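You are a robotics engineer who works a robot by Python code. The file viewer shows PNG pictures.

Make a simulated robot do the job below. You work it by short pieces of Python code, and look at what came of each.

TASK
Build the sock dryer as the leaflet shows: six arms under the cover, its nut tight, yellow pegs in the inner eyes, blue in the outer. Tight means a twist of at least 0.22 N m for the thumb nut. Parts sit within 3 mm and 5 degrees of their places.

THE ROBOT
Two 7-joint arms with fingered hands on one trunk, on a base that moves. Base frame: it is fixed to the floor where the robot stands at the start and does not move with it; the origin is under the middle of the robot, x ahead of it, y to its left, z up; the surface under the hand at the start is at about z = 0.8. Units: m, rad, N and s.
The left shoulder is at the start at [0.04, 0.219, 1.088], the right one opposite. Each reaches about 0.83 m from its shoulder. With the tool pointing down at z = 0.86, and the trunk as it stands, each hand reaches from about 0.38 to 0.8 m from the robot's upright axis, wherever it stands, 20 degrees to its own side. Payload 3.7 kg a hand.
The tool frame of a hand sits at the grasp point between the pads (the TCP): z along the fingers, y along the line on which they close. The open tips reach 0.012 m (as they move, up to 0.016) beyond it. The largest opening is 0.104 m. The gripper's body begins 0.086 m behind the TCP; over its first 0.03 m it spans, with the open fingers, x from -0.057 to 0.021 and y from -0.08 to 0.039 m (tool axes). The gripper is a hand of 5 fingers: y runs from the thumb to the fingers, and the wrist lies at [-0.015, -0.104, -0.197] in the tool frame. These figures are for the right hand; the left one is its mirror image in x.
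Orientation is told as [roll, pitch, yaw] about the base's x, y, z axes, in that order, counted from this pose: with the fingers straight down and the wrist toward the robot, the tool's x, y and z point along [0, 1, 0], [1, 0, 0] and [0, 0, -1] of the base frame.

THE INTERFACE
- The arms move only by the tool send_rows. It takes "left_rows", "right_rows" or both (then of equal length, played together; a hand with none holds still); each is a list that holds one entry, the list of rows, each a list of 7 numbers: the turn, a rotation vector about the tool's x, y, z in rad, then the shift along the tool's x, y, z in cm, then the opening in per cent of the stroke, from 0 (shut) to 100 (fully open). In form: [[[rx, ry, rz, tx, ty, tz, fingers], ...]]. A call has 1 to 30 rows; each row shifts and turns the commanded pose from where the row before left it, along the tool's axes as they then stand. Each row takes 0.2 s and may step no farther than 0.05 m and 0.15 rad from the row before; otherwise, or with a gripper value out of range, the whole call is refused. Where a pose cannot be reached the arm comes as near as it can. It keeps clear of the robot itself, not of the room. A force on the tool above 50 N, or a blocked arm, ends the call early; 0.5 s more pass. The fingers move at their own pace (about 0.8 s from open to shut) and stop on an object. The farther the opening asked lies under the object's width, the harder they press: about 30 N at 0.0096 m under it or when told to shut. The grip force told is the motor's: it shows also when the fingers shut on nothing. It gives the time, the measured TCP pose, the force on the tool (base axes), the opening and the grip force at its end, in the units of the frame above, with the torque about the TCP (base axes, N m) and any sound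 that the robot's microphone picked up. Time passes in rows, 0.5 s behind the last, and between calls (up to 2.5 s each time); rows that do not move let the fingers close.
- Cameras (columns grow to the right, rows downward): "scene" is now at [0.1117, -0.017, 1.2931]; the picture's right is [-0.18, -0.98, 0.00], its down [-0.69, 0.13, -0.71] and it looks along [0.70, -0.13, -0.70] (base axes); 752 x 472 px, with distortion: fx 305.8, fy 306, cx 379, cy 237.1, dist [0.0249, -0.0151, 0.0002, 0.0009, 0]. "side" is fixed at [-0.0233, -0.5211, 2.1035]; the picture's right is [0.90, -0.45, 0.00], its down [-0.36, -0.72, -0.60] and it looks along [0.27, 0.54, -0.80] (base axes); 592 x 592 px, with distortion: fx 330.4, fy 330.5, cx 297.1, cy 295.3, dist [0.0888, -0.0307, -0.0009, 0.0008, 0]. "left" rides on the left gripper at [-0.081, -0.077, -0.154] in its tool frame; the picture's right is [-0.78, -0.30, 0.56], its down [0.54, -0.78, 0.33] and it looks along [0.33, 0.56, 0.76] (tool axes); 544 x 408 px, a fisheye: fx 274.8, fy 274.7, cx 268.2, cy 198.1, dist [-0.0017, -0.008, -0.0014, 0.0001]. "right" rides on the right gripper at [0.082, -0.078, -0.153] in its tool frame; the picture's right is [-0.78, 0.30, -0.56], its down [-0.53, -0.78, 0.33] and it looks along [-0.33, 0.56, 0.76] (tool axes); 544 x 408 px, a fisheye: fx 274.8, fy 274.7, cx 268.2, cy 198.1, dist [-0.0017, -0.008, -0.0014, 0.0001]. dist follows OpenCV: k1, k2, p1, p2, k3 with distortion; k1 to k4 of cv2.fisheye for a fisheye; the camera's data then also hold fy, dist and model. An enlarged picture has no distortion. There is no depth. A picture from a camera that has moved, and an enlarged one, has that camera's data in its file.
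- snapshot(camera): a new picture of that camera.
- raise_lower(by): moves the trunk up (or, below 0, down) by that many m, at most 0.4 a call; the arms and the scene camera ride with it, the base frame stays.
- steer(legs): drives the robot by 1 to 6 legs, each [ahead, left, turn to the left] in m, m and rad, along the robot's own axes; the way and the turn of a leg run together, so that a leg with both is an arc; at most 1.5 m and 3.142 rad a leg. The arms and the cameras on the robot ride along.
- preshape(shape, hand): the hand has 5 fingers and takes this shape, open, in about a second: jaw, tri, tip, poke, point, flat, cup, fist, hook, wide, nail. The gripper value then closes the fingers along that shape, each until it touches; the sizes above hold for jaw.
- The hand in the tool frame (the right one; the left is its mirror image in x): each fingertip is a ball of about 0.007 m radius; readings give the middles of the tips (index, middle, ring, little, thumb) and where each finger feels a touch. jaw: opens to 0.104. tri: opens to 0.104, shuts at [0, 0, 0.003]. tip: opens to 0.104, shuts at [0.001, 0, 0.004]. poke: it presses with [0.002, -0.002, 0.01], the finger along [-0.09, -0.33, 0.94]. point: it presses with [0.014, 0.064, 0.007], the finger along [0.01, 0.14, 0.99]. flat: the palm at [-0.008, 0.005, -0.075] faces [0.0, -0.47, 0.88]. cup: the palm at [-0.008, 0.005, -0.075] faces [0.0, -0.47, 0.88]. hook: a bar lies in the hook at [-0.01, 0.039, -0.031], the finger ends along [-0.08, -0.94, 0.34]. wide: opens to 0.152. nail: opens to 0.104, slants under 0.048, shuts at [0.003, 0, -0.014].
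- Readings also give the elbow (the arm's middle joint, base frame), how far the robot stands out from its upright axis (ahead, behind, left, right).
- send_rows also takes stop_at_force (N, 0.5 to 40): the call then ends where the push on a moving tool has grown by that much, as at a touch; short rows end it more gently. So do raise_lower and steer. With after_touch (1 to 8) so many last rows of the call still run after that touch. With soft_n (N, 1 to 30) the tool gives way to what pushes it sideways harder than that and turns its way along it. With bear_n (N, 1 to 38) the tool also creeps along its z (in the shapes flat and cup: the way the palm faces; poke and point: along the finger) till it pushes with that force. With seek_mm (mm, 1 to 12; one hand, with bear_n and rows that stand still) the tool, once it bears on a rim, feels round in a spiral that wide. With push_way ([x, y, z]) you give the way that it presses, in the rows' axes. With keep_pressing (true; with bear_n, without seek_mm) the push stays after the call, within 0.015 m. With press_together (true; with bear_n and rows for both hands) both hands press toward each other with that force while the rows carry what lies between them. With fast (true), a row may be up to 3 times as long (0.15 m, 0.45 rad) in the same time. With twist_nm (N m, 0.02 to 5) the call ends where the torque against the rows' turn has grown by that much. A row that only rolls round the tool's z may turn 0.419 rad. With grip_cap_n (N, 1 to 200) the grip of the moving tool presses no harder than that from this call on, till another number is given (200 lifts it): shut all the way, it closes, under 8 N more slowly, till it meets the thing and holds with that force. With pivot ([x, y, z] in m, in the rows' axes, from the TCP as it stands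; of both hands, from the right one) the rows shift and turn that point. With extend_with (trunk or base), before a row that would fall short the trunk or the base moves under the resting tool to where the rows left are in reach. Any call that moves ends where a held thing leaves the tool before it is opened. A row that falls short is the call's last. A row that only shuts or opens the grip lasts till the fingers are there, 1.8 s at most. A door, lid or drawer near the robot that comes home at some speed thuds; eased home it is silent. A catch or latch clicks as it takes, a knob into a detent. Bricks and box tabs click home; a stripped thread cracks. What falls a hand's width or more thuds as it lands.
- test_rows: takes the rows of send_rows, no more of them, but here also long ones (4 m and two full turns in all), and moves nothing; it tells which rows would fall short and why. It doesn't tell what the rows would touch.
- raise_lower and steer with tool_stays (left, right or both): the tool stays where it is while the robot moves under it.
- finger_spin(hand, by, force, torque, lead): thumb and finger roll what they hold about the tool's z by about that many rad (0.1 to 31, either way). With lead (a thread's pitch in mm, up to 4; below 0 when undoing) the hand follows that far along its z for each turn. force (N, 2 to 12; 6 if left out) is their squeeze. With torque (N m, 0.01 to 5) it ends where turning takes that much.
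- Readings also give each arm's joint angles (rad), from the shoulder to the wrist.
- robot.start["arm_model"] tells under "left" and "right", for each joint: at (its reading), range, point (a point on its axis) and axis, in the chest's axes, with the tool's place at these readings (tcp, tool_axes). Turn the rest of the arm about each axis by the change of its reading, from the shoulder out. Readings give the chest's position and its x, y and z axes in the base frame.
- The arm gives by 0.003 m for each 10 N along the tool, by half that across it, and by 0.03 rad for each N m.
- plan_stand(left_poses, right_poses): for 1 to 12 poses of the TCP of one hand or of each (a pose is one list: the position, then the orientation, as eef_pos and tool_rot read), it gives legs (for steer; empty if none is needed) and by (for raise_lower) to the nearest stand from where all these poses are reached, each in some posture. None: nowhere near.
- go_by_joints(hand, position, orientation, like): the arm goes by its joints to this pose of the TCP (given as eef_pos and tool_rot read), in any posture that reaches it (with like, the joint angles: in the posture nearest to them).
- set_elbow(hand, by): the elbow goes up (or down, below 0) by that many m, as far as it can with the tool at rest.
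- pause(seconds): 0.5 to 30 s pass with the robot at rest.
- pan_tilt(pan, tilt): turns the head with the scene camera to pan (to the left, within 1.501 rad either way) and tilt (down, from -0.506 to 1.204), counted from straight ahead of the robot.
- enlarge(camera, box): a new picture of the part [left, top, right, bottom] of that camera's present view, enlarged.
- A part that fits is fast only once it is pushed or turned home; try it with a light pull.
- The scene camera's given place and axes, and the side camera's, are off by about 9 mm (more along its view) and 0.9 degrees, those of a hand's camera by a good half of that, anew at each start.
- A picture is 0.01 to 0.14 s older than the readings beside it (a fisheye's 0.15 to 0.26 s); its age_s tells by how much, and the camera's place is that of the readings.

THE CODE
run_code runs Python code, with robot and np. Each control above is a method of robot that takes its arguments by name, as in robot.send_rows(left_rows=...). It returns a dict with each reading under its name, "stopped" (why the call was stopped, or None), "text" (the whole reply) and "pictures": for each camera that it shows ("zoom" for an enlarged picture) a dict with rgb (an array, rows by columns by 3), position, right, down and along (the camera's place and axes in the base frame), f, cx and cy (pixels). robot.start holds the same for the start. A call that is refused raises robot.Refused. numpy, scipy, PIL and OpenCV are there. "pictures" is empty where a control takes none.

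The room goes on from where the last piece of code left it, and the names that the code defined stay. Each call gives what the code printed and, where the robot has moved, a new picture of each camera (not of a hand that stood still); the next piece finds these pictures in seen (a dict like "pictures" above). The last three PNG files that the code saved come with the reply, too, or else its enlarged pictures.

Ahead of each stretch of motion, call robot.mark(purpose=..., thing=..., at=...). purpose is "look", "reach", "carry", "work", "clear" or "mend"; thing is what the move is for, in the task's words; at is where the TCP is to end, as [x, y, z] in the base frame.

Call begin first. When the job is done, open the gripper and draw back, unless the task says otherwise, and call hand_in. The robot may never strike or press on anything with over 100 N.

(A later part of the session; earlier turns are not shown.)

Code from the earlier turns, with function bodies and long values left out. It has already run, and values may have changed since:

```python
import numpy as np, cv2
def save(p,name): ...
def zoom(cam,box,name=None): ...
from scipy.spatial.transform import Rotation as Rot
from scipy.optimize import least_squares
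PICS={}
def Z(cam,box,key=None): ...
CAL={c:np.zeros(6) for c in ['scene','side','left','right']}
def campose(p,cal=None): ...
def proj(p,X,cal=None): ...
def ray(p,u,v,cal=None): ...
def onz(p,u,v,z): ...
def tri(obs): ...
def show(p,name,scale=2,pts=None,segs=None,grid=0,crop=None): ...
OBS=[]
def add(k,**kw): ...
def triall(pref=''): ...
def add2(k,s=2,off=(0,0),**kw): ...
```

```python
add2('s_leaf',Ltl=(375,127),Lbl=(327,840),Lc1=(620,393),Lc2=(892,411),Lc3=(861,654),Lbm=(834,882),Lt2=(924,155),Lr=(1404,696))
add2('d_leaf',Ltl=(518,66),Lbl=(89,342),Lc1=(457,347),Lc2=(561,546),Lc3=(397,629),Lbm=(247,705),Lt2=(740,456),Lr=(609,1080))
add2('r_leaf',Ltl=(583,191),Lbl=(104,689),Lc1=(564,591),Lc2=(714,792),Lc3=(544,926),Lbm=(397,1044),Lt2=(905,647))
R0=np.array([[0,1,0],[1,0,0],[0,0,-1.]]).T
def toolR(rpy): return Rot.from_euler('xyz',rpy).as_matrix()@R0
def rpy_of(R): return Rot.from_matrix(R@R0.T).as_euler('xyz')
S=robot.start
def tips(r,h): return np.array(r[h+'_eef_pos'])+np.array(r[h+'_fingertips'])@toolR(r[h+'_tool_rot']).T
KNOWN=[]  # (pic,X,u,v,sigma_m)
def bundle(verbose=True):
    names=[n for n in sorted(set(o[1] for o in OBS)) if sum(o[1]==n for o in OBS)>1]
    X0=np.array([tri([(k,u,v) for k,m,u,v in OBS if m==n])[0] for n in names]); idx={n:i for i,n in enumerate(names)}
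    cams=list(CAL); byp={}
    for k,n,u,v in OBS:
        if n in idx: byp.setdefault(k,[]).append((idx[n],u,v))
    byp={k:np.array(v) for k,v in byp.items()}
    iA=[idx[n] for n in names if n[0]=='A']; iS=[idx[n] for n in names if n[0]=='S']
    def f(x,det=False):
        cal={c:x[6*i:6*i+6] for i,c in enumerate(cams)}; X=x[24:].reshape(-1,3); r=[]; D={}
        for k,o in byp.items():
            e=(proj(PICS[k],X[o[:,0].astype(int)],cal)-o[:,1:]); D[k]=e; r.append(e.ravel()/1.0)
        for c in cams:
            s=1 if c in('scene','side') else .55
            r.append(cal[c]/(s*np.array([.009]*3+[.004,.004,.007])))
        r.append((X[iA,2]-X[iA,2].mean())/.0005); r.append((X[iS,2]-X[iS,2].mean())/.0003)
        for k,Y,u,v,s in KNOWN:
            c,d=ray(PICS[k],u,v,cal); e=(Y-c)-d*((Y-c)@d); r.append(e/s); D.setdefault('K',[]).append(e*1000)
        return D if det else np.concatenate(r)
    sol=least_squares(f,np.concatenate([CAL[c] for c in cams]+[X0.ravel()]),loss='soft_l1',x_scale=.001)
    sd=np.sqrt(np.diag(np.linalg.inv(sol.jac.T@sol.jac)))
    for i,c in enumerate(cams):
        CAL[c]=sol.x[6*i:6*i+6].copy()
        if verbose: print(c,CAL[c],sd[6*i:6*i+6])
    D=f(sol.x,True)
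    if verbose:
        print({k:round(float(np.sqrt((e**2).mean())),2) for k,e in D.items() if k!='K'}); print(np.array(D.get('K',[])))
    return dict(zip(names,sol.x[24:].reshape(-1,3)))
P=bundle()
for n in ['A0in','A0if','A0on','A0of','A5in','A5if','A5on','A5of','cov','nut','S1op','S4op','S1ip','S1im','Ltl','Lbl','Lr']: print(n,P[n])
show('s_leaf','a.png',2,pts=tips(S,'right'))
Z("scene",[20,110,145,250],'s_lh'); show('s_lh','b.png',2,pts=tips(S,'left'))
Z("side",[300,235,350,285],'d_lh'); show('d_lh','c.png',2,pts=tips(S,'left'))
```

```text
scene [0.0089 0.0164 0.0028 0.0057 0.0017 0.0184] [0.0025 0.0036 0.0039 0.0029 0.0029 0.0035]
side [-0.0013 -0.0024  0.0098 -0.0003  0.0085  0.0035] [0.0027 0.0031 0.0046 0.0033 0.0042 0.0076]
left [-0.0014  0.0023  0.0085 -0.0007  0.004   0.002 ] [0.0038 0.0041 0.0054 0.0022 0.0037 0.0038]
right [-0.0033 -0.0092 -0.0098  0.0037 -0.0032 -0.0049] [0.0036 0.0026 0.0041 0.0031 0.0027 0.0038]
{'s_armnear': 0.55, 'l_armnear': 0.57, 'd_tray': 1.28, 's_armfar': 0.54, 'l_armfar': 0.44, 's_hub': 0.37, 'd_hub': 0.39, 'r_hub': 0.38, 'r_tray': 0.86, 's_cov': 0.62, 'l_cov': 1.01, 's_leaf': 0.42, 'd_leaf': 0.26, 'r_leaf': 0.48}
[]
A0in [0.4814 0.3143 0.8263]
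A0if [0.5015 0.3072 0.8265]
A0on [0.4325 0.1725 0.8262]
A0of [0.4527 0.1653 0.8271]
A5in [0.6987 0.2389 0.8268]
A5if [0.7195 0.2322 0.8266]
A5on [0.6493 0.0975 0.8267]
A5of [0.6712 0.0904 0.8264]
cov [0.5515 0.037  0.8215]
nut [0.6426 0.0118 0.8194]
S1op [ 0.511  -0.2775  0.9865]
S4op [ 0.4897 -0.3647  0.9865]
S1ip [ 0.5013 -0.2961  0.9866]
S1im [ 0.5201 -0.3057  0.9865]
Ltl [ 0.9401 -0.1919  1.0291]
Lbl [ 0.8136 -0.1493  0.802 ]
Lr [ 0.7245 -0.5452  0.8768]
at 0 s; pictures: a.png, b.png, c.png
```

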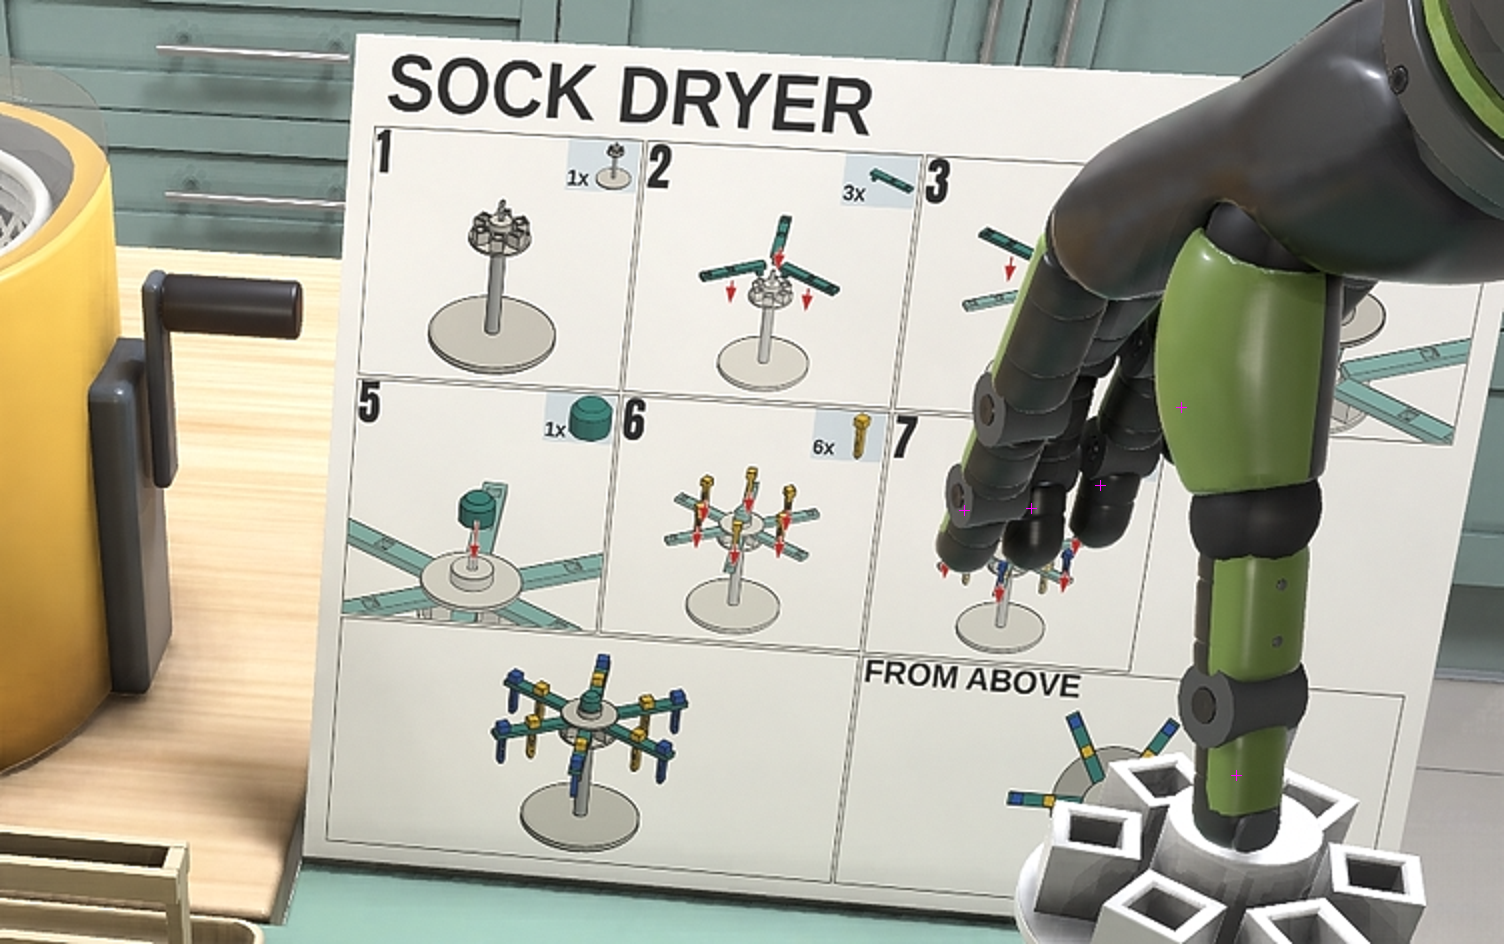

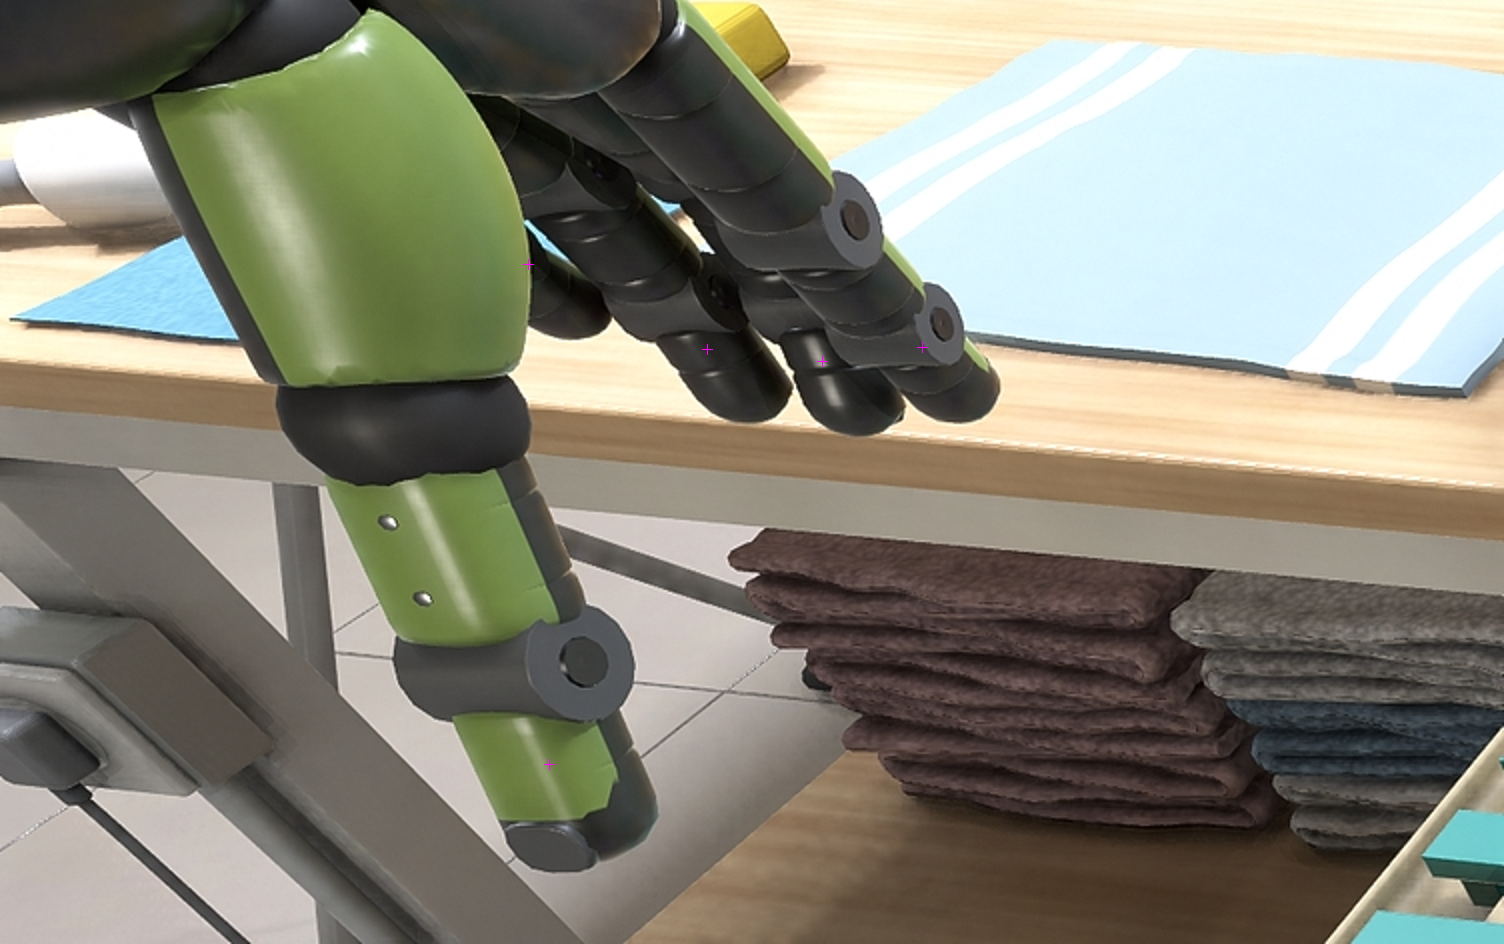

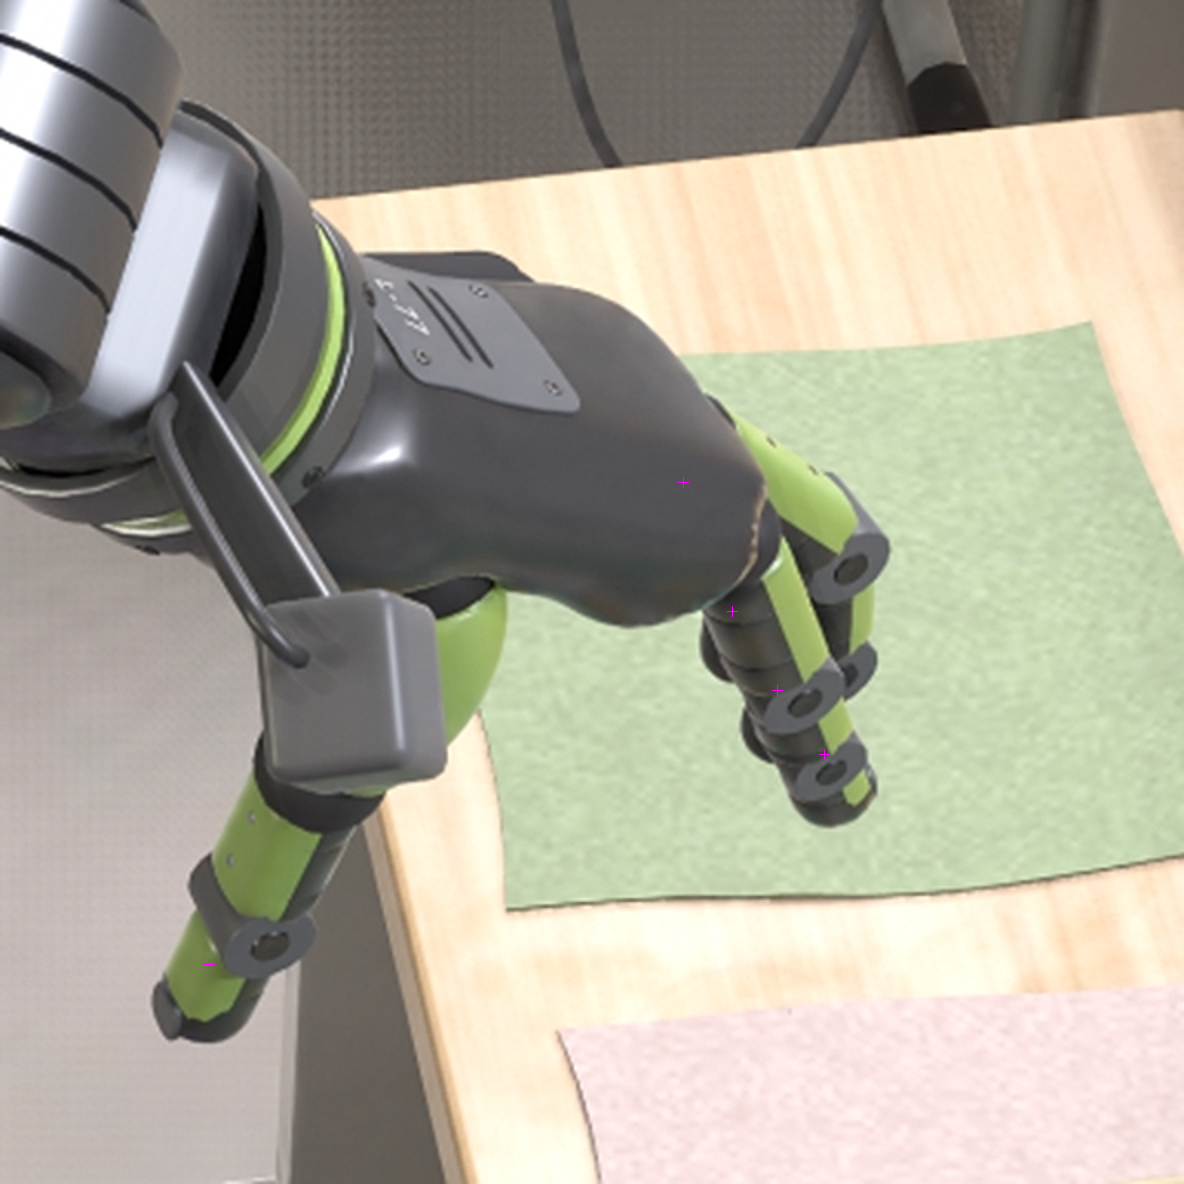

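```python
def known(k,X,u,v,s=.001,sc=2): KNOWN.append((k,np.array(X),(u+.5)/sc-.5,(v+.5)/sc-.5,s))
tr=tips(S,'right'); tl=tips(S,'left')
known('s_leaf',tr[0],967,543);known('s_leaf',tr[1],1031,538);known('s_leaf',tr[2],1100,518);known('s_leaf',tr[4],1236,810,.002)
known('s_lh',tl[0],953,378);known('s_lh',tl[1],856,388);known('s_lh',tl[2],744,376);known('s_lh',tl[3],568,297);known('s_lh',tl[4],590,812,.002)
known('d_lh',tl[0],828,790);known('d_lh',tl[4],208,1003,.002)
P=bundle()
for n in ['A0in','A0if','A0on','A0of','A5in','A5if','A5on','A5of','cov','nut','S1op','S4op','S1ip','S1im','Ltl','Lbl','Lr']: print(n,P[n])
Z("right",[205,160,345,345],'r_tips'); show('r_tips','a.png',2,pts=tr)
Z("left",[200,155,340,345],'l_tips'); show('l_tips','b.png',2,pts=tl)
show('s_lh','c.png',2,pts=tl)
```

```text
scene [ 0.0103  0.0159  0.0004  0.0044 -0.0028  0.0136] [0.002  0.0026 0.0016 0.0017 0.001  0.0008]
side [-0.0022 -0.0025  0.0071 -0.0009  0.0025 -0.0016] [0.0019 0.0022 0.0024 0.003  0.0028 0.0044]
left [-0.0006  0.0009  0.0052 -0.005   0.0033 -0.0024] [0.0033 0.0037 0.0028 0.0017 0.0016 0.0013]
right [-0.0018 -0.0081 -0.012   0.0065 -0.0069 -0.0105] [0.0027 0.0021 0.002  0.0012 0.001  0.0015]
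{'s_armnear': 0.59, 'l_armnear': 0.61, 'd_tray': 1.28, 's_armfar': 0.55, 'l_armfar': 0.45, 's_hub': 0.37, 'd_hub': 0.4, 'r_hub': 0.38, 'r_tray': 0.87, 's_cov': 0.58, 'l_cov': 0.93, 's_leaf': 0.41, 'd_leaf': 0.26, 'r_leaf': 0.49}
[[ 0.2779  0.0577  0.4609]
 [-0.2362 -0.3251 -0.0885]
 [ 0.0864 -0.286   0.5005]
 [ 0.2484  0.1254  0.2058]
 [ 0.0933 -0.1795 -0.0311]
 [-0.3369  0.2014 -0.3944]
 [-0.4492  0.2901 -0.486 ]
 [-0.0076  0.0047 -0.0089]
 [ 1.7104 -0.6674  1.4794]
 [-0.0192  0.4246  0.2963]
 [ 1.3902  0.3312  0.8122]]
A0in [0.4812 0.3156 0.8328]
A0if [0.5013 0.3085 0.8329]
A0on [0.4327 0.1737 0.8327]
A0of [0.453  0.1666 0.8335]
A5in [0.699  0.2409 0.8333]
A5if [0.7199 0.2342 0.8331]
A5on [0.65   0.0993 0.8331]
A5of [0.672  0.0923 0.8329]
cov [0.5521 0.0386 0.8281]
nut [0.6435 0.0135 0.8261]
S1op [ 0.5121 -0.276   0.9937]
S4op [ 0.491  -0.3633  0.9938]
S1ip [ 0.5024 -0.2947  0.9938]
S1im [ 0.5213 -0.3042  0.9937]
Ltl [ 0.9412 -0.1894  1.0366]
Lbl [ 0.8147 -0.1474  0.8093]
Lr [ 0.7264 -0.5435  0.8846]
at 0 s; pictures: a.png, b.png, c.png
```

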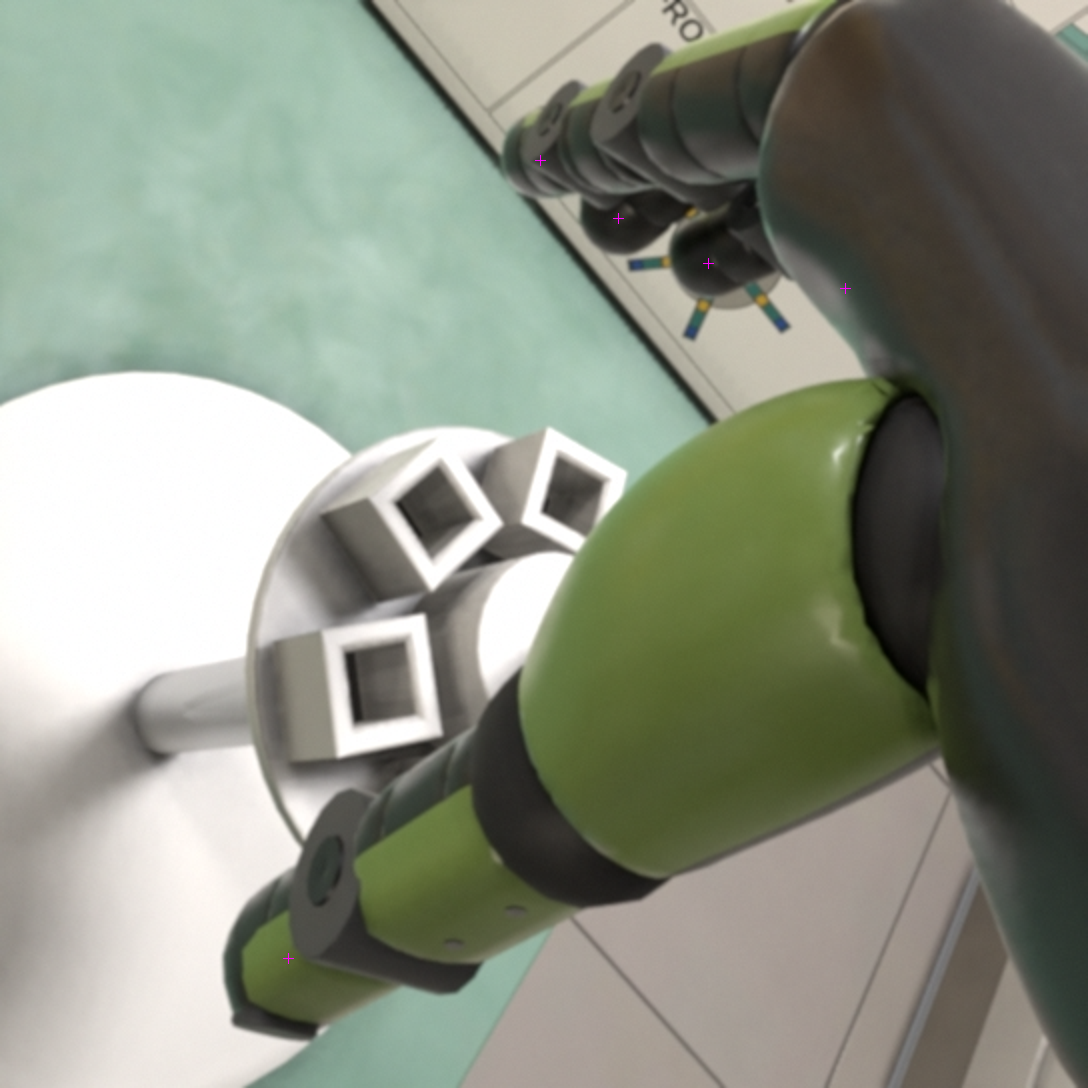

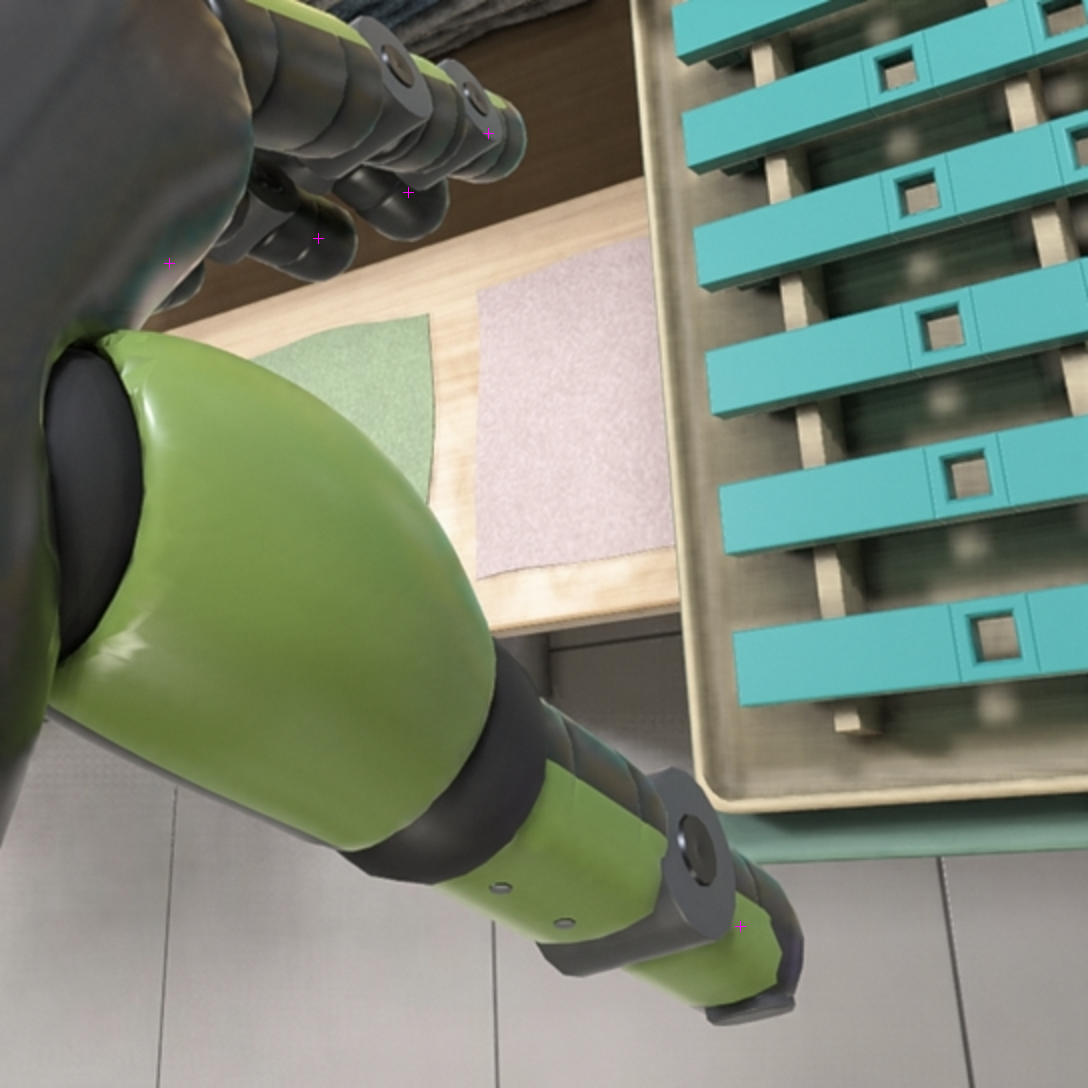

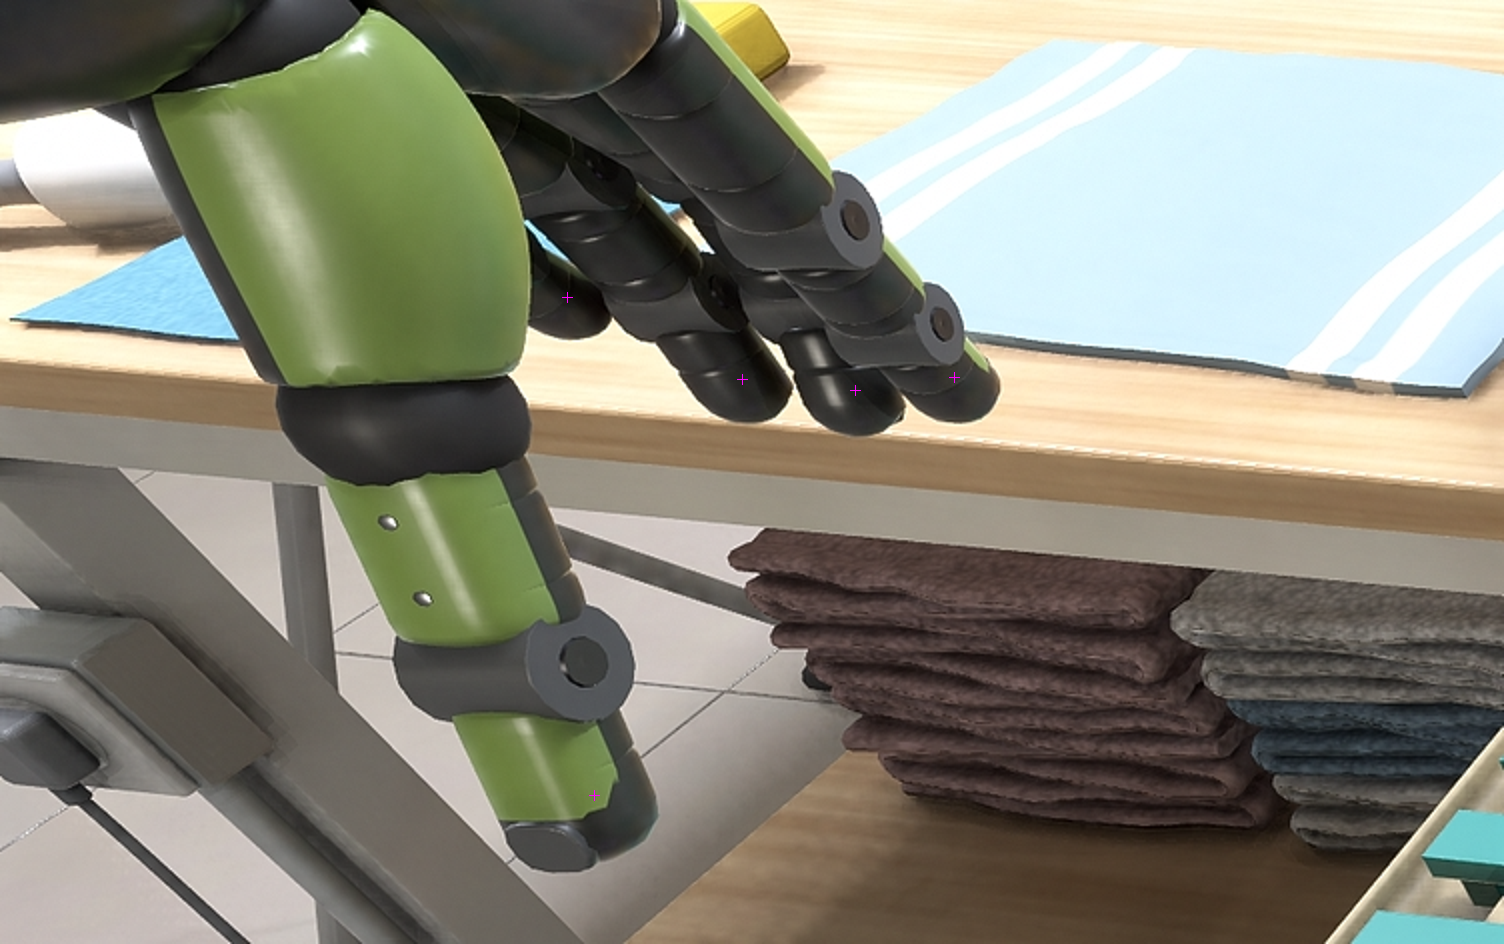

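```python
known('r_tips',tr[0],543,158);known('r_tips',tr[1],619,215);known('r_tips',tr[2],710,257)
known('l_tips',tl[0],486,141);known('l_tips',tl[1],408,200);known('l_tips',tl[2],317,241)
P=bundle()
def e2(a): return np.array([np.cos(a),np.sin(a),0.])
ez=np.array([0,0,1.])
def hubpt(x,n):
    k=int(n[1]); a=x[3]+k*np.pi/3
    return x[:3]+e2(a)*(x[4]+(x[5] if n[2]=='o' else -x[5]))+e2(a+np.pi/2)*(x[6] if n[3]=='p' else -x[6])
ob=[o for o in OBS if o[1][0]=='S']
sol=least_squares(lambda x:np.concatenate([proj(PICS[k],hubpt(x,n))[0]-[u,v] for k,n,u,v in ob]),[.5,-.32,.99,.06,.033,.01,.01],x_scale=.001)
HUBx=sol.x; print('hub',HUBx,np.degrees(HUBx[3]),np.sqrt((sol.fun**2).mean()))
def armpt(x,n):
    k=int(n[1]); a=x[3*k+2]; c=np.array([x[3*k],x[3*k+1],x[18]])
    return c+e2(a)*(x[19] if n[2]=='o' else 0)+e2(a+np.pi/2)*(x[20] if n[3]=='f' else -x[20])
ob=[o for o in OBS if o[1][0]=='A']
x0=sum([[.49+.044*k,.312-.015*k,-1.9] for k in range(6)],[])+[.833,.15,.011]
sol=least_squares(lambda x:np.concatenate([proj(PICS[k],armpt(x,n))[0]-[u,v] for k,n,u,v in ob]),x0,x_scale=.001,loss='soft_l1')
ARMx=sol.x; print(ARMx[:18].reshape(6,3),np.degrees(ARMx[2:18:3]),ARMx[18:],np.sqrt((sol.fun**2).mean()))
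def armloc(k,X):
    a=ARMx[3*k+2]; c=np.array([ARMx[3*k],ARMx[3*k+1],ARMx[18]]); d=X-c; return np.array([d@e2(a),d@e2(a+np.pi/2),d[2]])
print('stud',onz(PICS['d_hub'],319,188.5,1.03))
Z("scene",[128,285,188,335],'s_a0in'); Z("scene",[172,295,232,335],'s_a0out'); Z("left",[340,250,405,290],'l_a0out')
for k,n in zip(['s_a0in','s_a0out','l_a0out'],'abc'): show(k,n+'.png',2,grid=50)
```

```text
scene [ 0.0102  0.0166  0.0011  0.004  -0.0028  0.0135] [0.002  0.0024 0.0013 0.0015 0.001  0.0007]
side [-0.0021 -0.002   0.0081 -0.0015  0.0025 -0.0002] [0.0018 0.0023 0.0019 0.0031 0.0028 0.0029]
left [-0.0019  0.0007  0.0072 -0.0048  0.0023 -0.0027] [0.0029 0.003  0.002  0.0011 0.001  0.0012]
right [-0.0021 -0.0079 -0.0111  0.0061 -0.0065 -0.0108] [0.0026 0.0022 0.0016 0.0008 0.0008 0.0013]
{'s_armnear': 0.58, 'l_armnear': 0.65, 'd_tray': 1.31, 's_armfar': 0.55, 'l_armfar': 0.47, 's_hub': 0.36, 'd_hub': 0.4, 'r_hub': 0.37, 'r_tray': 0.86, 's_cov': 0.56, 'l_cov': 0.82, 's_leaf': 0.41, 'd_leaf': 0.25, 'r_leaf': 0.48}
[[ 0.3921  0.1849  0.5442]
 [-0.1097 -0.1872 -0.0013]
 [ 0.2246 -0.139   0.5895]
 [ 0.362   0.1739  0.3083]
 [-0.0007 -0.101  -0.1195]
 [-0.4425  0.2906 -0.4865]
 [-0.5658  0.3897 -0.5807]
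 [-0.133   0.1152 -0.1035]
 [ 1.6117 -0.673   1.3435]
 [-0.0017  0.5042  0.3629]
 [ 1.3182  0.34    0.79  ]
 [-0.0245  0.1378 -0.0817]
 [-0.0087 -0.1303  0.0646]
 [-0.4601 -0.3575 -0.1397]
 [ 0.3494 -0.4126  0.1095]
 [ 0.3781 -0.1753  0.2218]
 [-0.2017  0.0679 -0.1303]]
hub [ 0.5008 -0.3193  0.9941  0.0516  0.0332  0.0105  0.0105] 2.958955872166694 0.6149332034256726
[[ 0.4912  0.3118 -1.9007]
 [ 0.5346  0.297  -1.8977]
 [ 0.5783  0.282  -1.8988]
 [ 0.6217  0.267  -1.8996]
 [ 0.6655  0.2521 -1.9015]
 [ 0.7091  0.2372 -1.9013]] [-108.9011 -108.733  -108.7938 -108.84   -108.9475 -108.9384] [0.8335 0.1499 0.011 ] 1.0034557877985402
stud [ 0.503  -0.3187  1.03  ]
at 0 s; pictures: a.png, b.png, c.png
```

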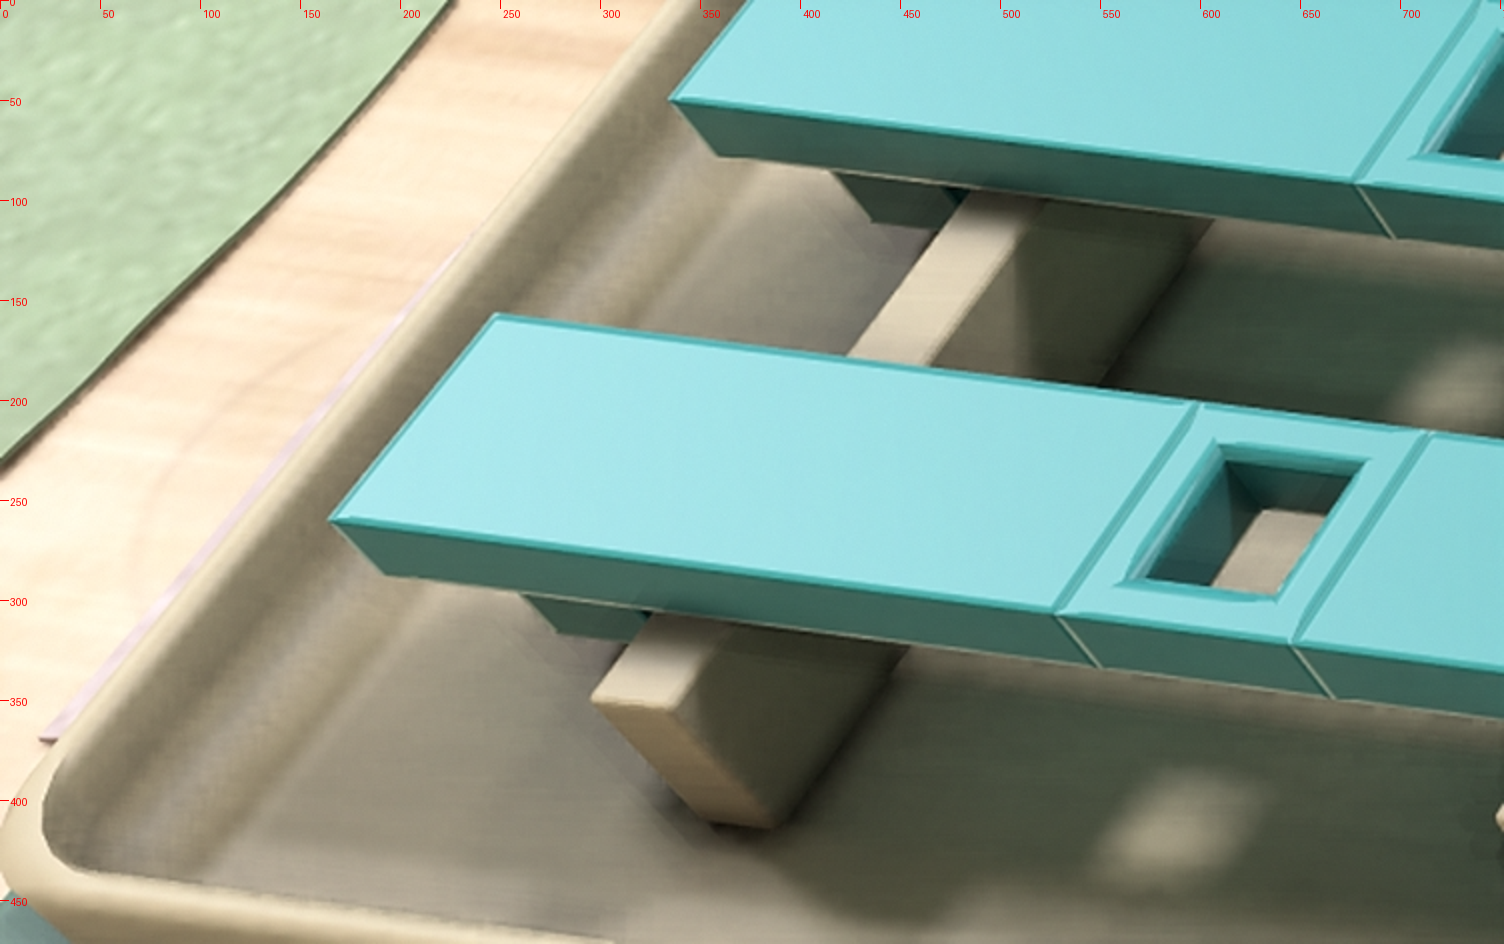

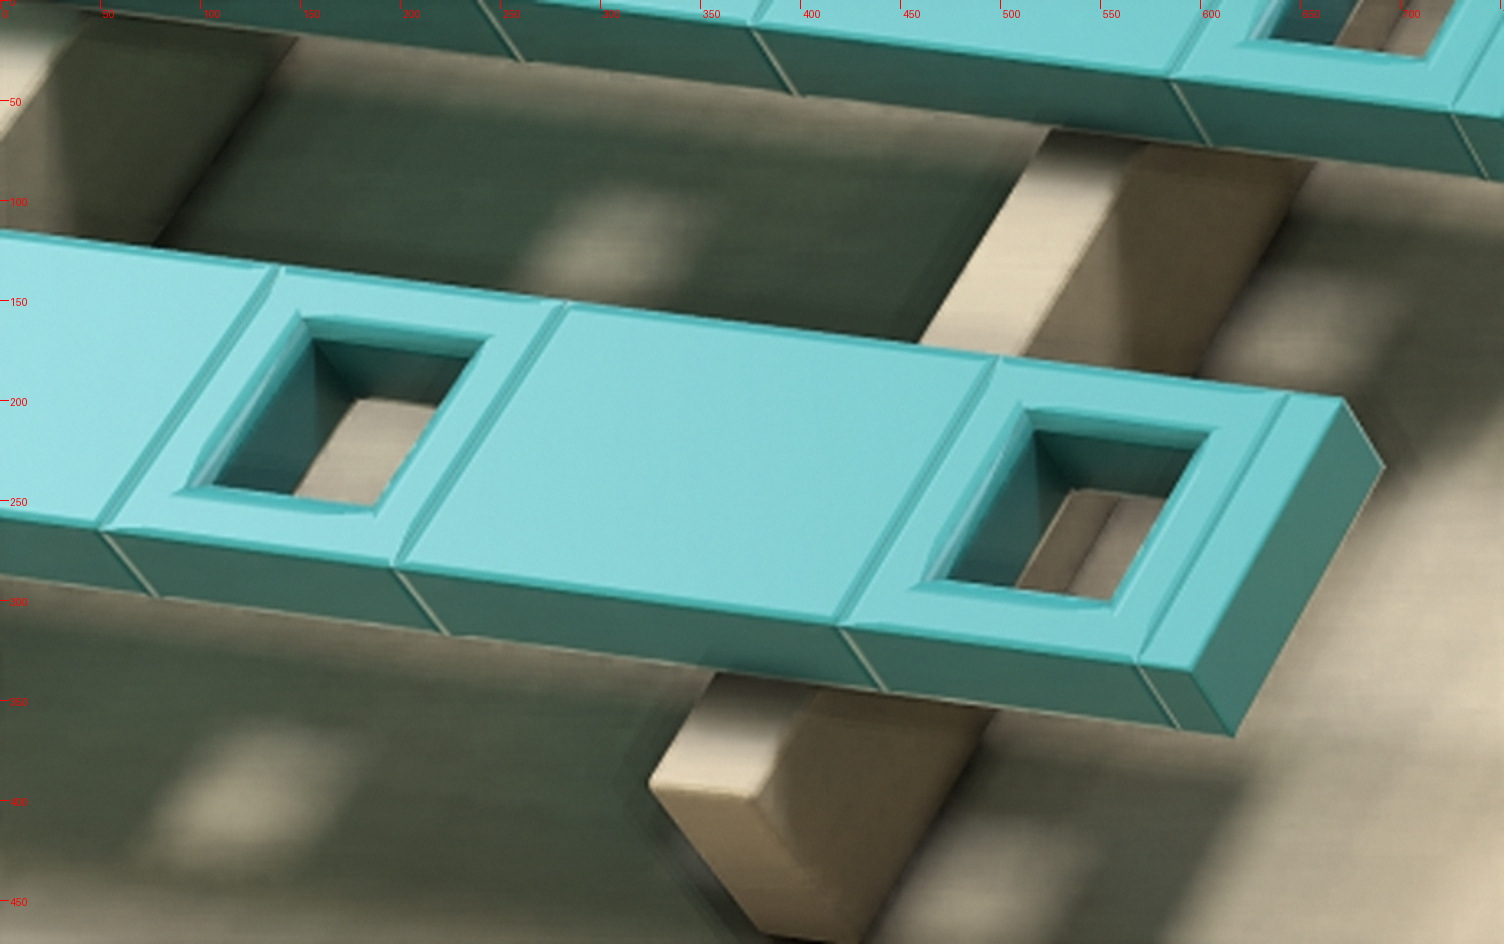

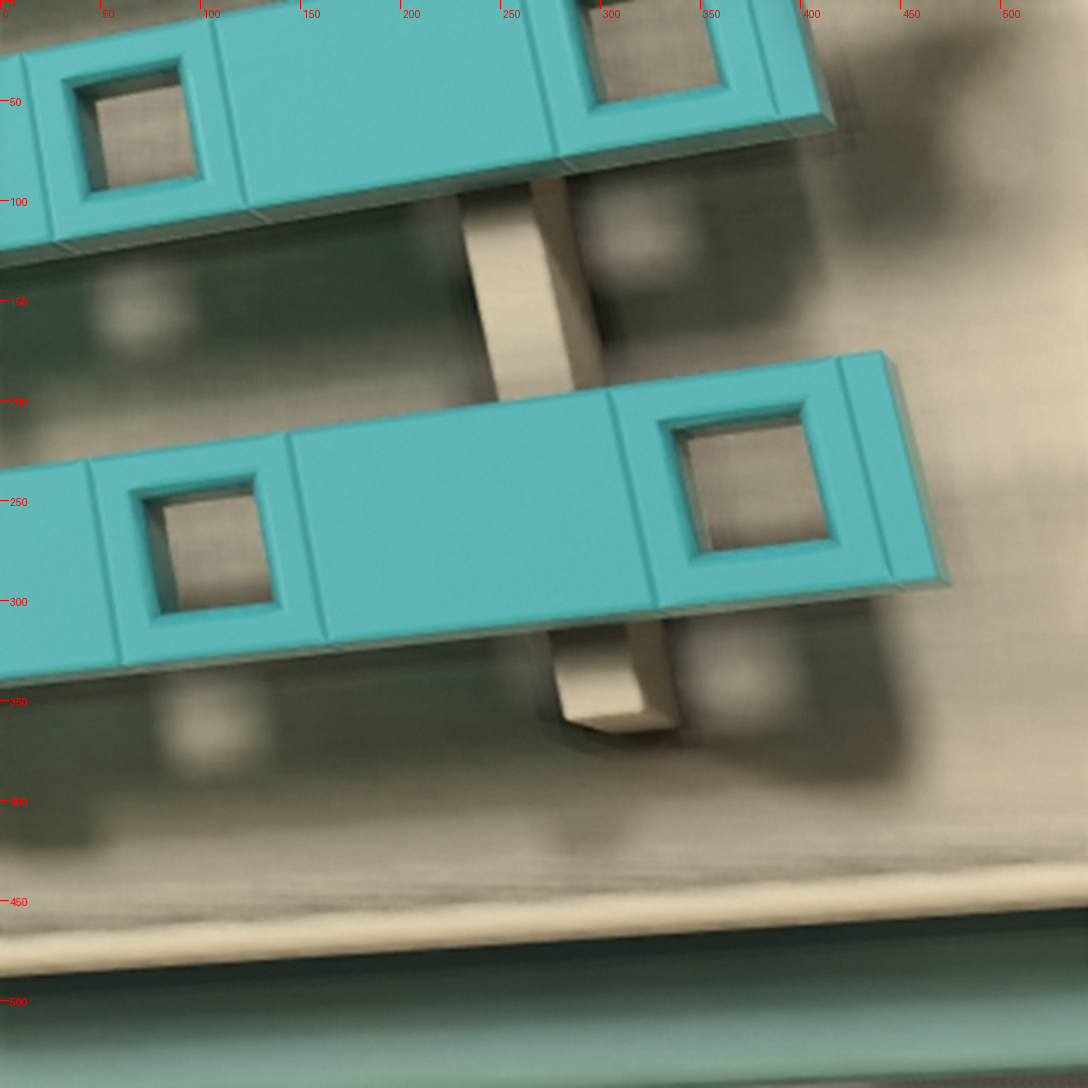

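```python
h2=lambda u,v:((u+.5)/2-.5,(v+.5)/2-.5)
def onplane(p,u,v,X0,n):
    c,d=ray(p,u,v); return c+d*((X0-c)@n)/(d@n)
zt=ARMx[18]
for nm,uv in dict(e1a=(130,491),e1b=(258,475),e1c=(284,607),e1d=(154,618),e2a=(658,423),e2b=(807,399),e2c=(842,546),e2d=(693,562),s1=(88,460),s2=(289,433),s3=(609,390),s4=(838,357),end=(884,351),i1a=(144,498),i1b=(254,484),i1c=(275,601),i1d=(163,611),i2a=(675,430),i2b=(800,414),i2c=(833,538),i2d=(701,551)).items():
    print(nm,armloc(0,onz(PICS['l_a0out'],*h2(*uv),zt))*1000)
a=ARMx[2]; c0=np.array([ARMx[0],ARMx[1],zt]); n=e2(a+np.pi/2)
print('side bottom',armloc(0,onplane(PICS['s_a0in'],*h2(384,574),c0-n*.011,n))*1000, armloc(0,onplane(PICS['s_a0out'],*h2(1234,737),c0-n*.011,n))*1000,armloc(0,onplane(PICS['s_a0in'],*h2(329,520),c0-n*.011,n))*1000)
for w in (.005,.0055,.006,.0065):
    print(w,[armloc(0,onplane(PICS['s_a0in'],*h2(*uv),c0-n*w,n))*1000 for uv in [(520,594),(558,633),(636,612)]])
for uv in [(592,698),(668,706),(712,822),(774,828)]: print('rail',armloc(0,onz(PICS['s_a0in'],*h2(*uv),zt-.008))*1000)
# socket opening
for uv in [(388,626),(508,604),(527,745),(405,762),(380,613),(521,590),(544,755),(401,771)]:
    X=onz(PICS['r_hub'],*h2(*uv),HUBx[2]); a=HUBx[3]+2*np.pi/3; d=X-HUBx[:3]; print('sock',d@e2(a)*1000,d@e2(a+np.pi/2)*1000)
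a=HUBx[3]+2*np.pi/3
print('sock bottom',onplane(PICS['s_hub'],*h2(637,719),HUBx[:3]+e2(a)*.0437,e2(a))-HUBx[:3])
def circ(c,r,n=40): return [c+r*e2(t) for t in np.linspace(0,2*np.pi,n)]
H=HUBx[:3].copy()
show('d_hub','a.png',2,segs=[circ(H+ez*.008,.018),circ(H+ez*.033,.003),circ(H-ez*.022,.048)])
show('s_hub','b.png',2,segs=[circ(H+ez*.008,.018),circ(H+ez*.033,.003),circ(H-ez*.022,.048)])
```

```text
e1a [72.6372  7.3457  0.    ]
e1b [86.6958  7.2882  0.    ]
e1c [86.9547 -6.4632  0.    ]
e1d [72.9857 -6.1128  0.    ]
e2a [127.6762   7.3161   0.    ]
e2b [141.9842   7.7703   0.    ]
e2c [141.9424  -6.5494   0.    ]
e2d [128.0359  -6.5001   0.    ]
s1 [68.5553 11.2041  0.    ]
s2 [90.7541 11.2021  0.    ]
s3 [123.7094  11.2006   0.    ]
s4 [145.7128  11.414    0.    ]
end [149.9675  11.3952   0.    ]
i1a [74.0416  6.4235  0.    ]
i1b [86.1044  6.4136  0.    ]
i1c [86.1288 -5.759   0.    ]
i1d [74.0799 -5.4998  0.    ]
i2a [129.1291   6.419    0.    ]
i2b [141.021    6.4173   0.    ]
i2c [141.3101  -5.7077   0.    ]
i2d [129.008  -5.538   0.   ]
side bottom [ -0.0058 -11.      -8.9369] [150.0459 -11.      -8.8159] [ -0.296 -11.     -0.222]
0.005 [array([  1.9026,  -5.    , -21.41  ]), array([  2.0373,  -5.    , -28.0366]), array([ 13.1299,  -5.    , -21.9454])]
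0.0055 [array([  2.8252,  -5.5   , -20.4044]), array([  2.9595,  -5.5   , -27.0169]), array([ 14.0285,  -5.5   , -20.9386])]
0.006 [array([  3.7477,  -6.    , -19.3987]), array([  3.8818,  -6.    , -25.9971]), array([ 14.9272,  -6.    , -19.9318])]
0.0065 [array([  4.6702,  -6.5   , -18.3931]), array([  4.804 ,  -6.5   , -24.9774]), array([ 15.8259,  -6.5   , -18.925 ])]
rail [ 27.4041 -20.3657  -8.    ]
rail [ 34.493  -20.1759  -8.    ]
rail [ 45.5662 -30.0146  -8.    ]
rail [ 51.2084 -29.8087  -8.    ]
sock 40.17804550278367 -6.075040196205129
sock 27.321069038407966 -6.27198795674871
sock 27.374639285971185 6.39731982418364
sock 40.1932820930257 5.779398945512648
sock 40.82490474623305 -7.31442230020728
sock 25.706473957668702 -7.334591599328794
sock 25.714001377817777 7.555917915710064
sock 40.70753694239752 6.466887221490467
sock bottom [-0.0325  0.031  -0.0193]
at 0 s; pictures: a.png, b.png
```

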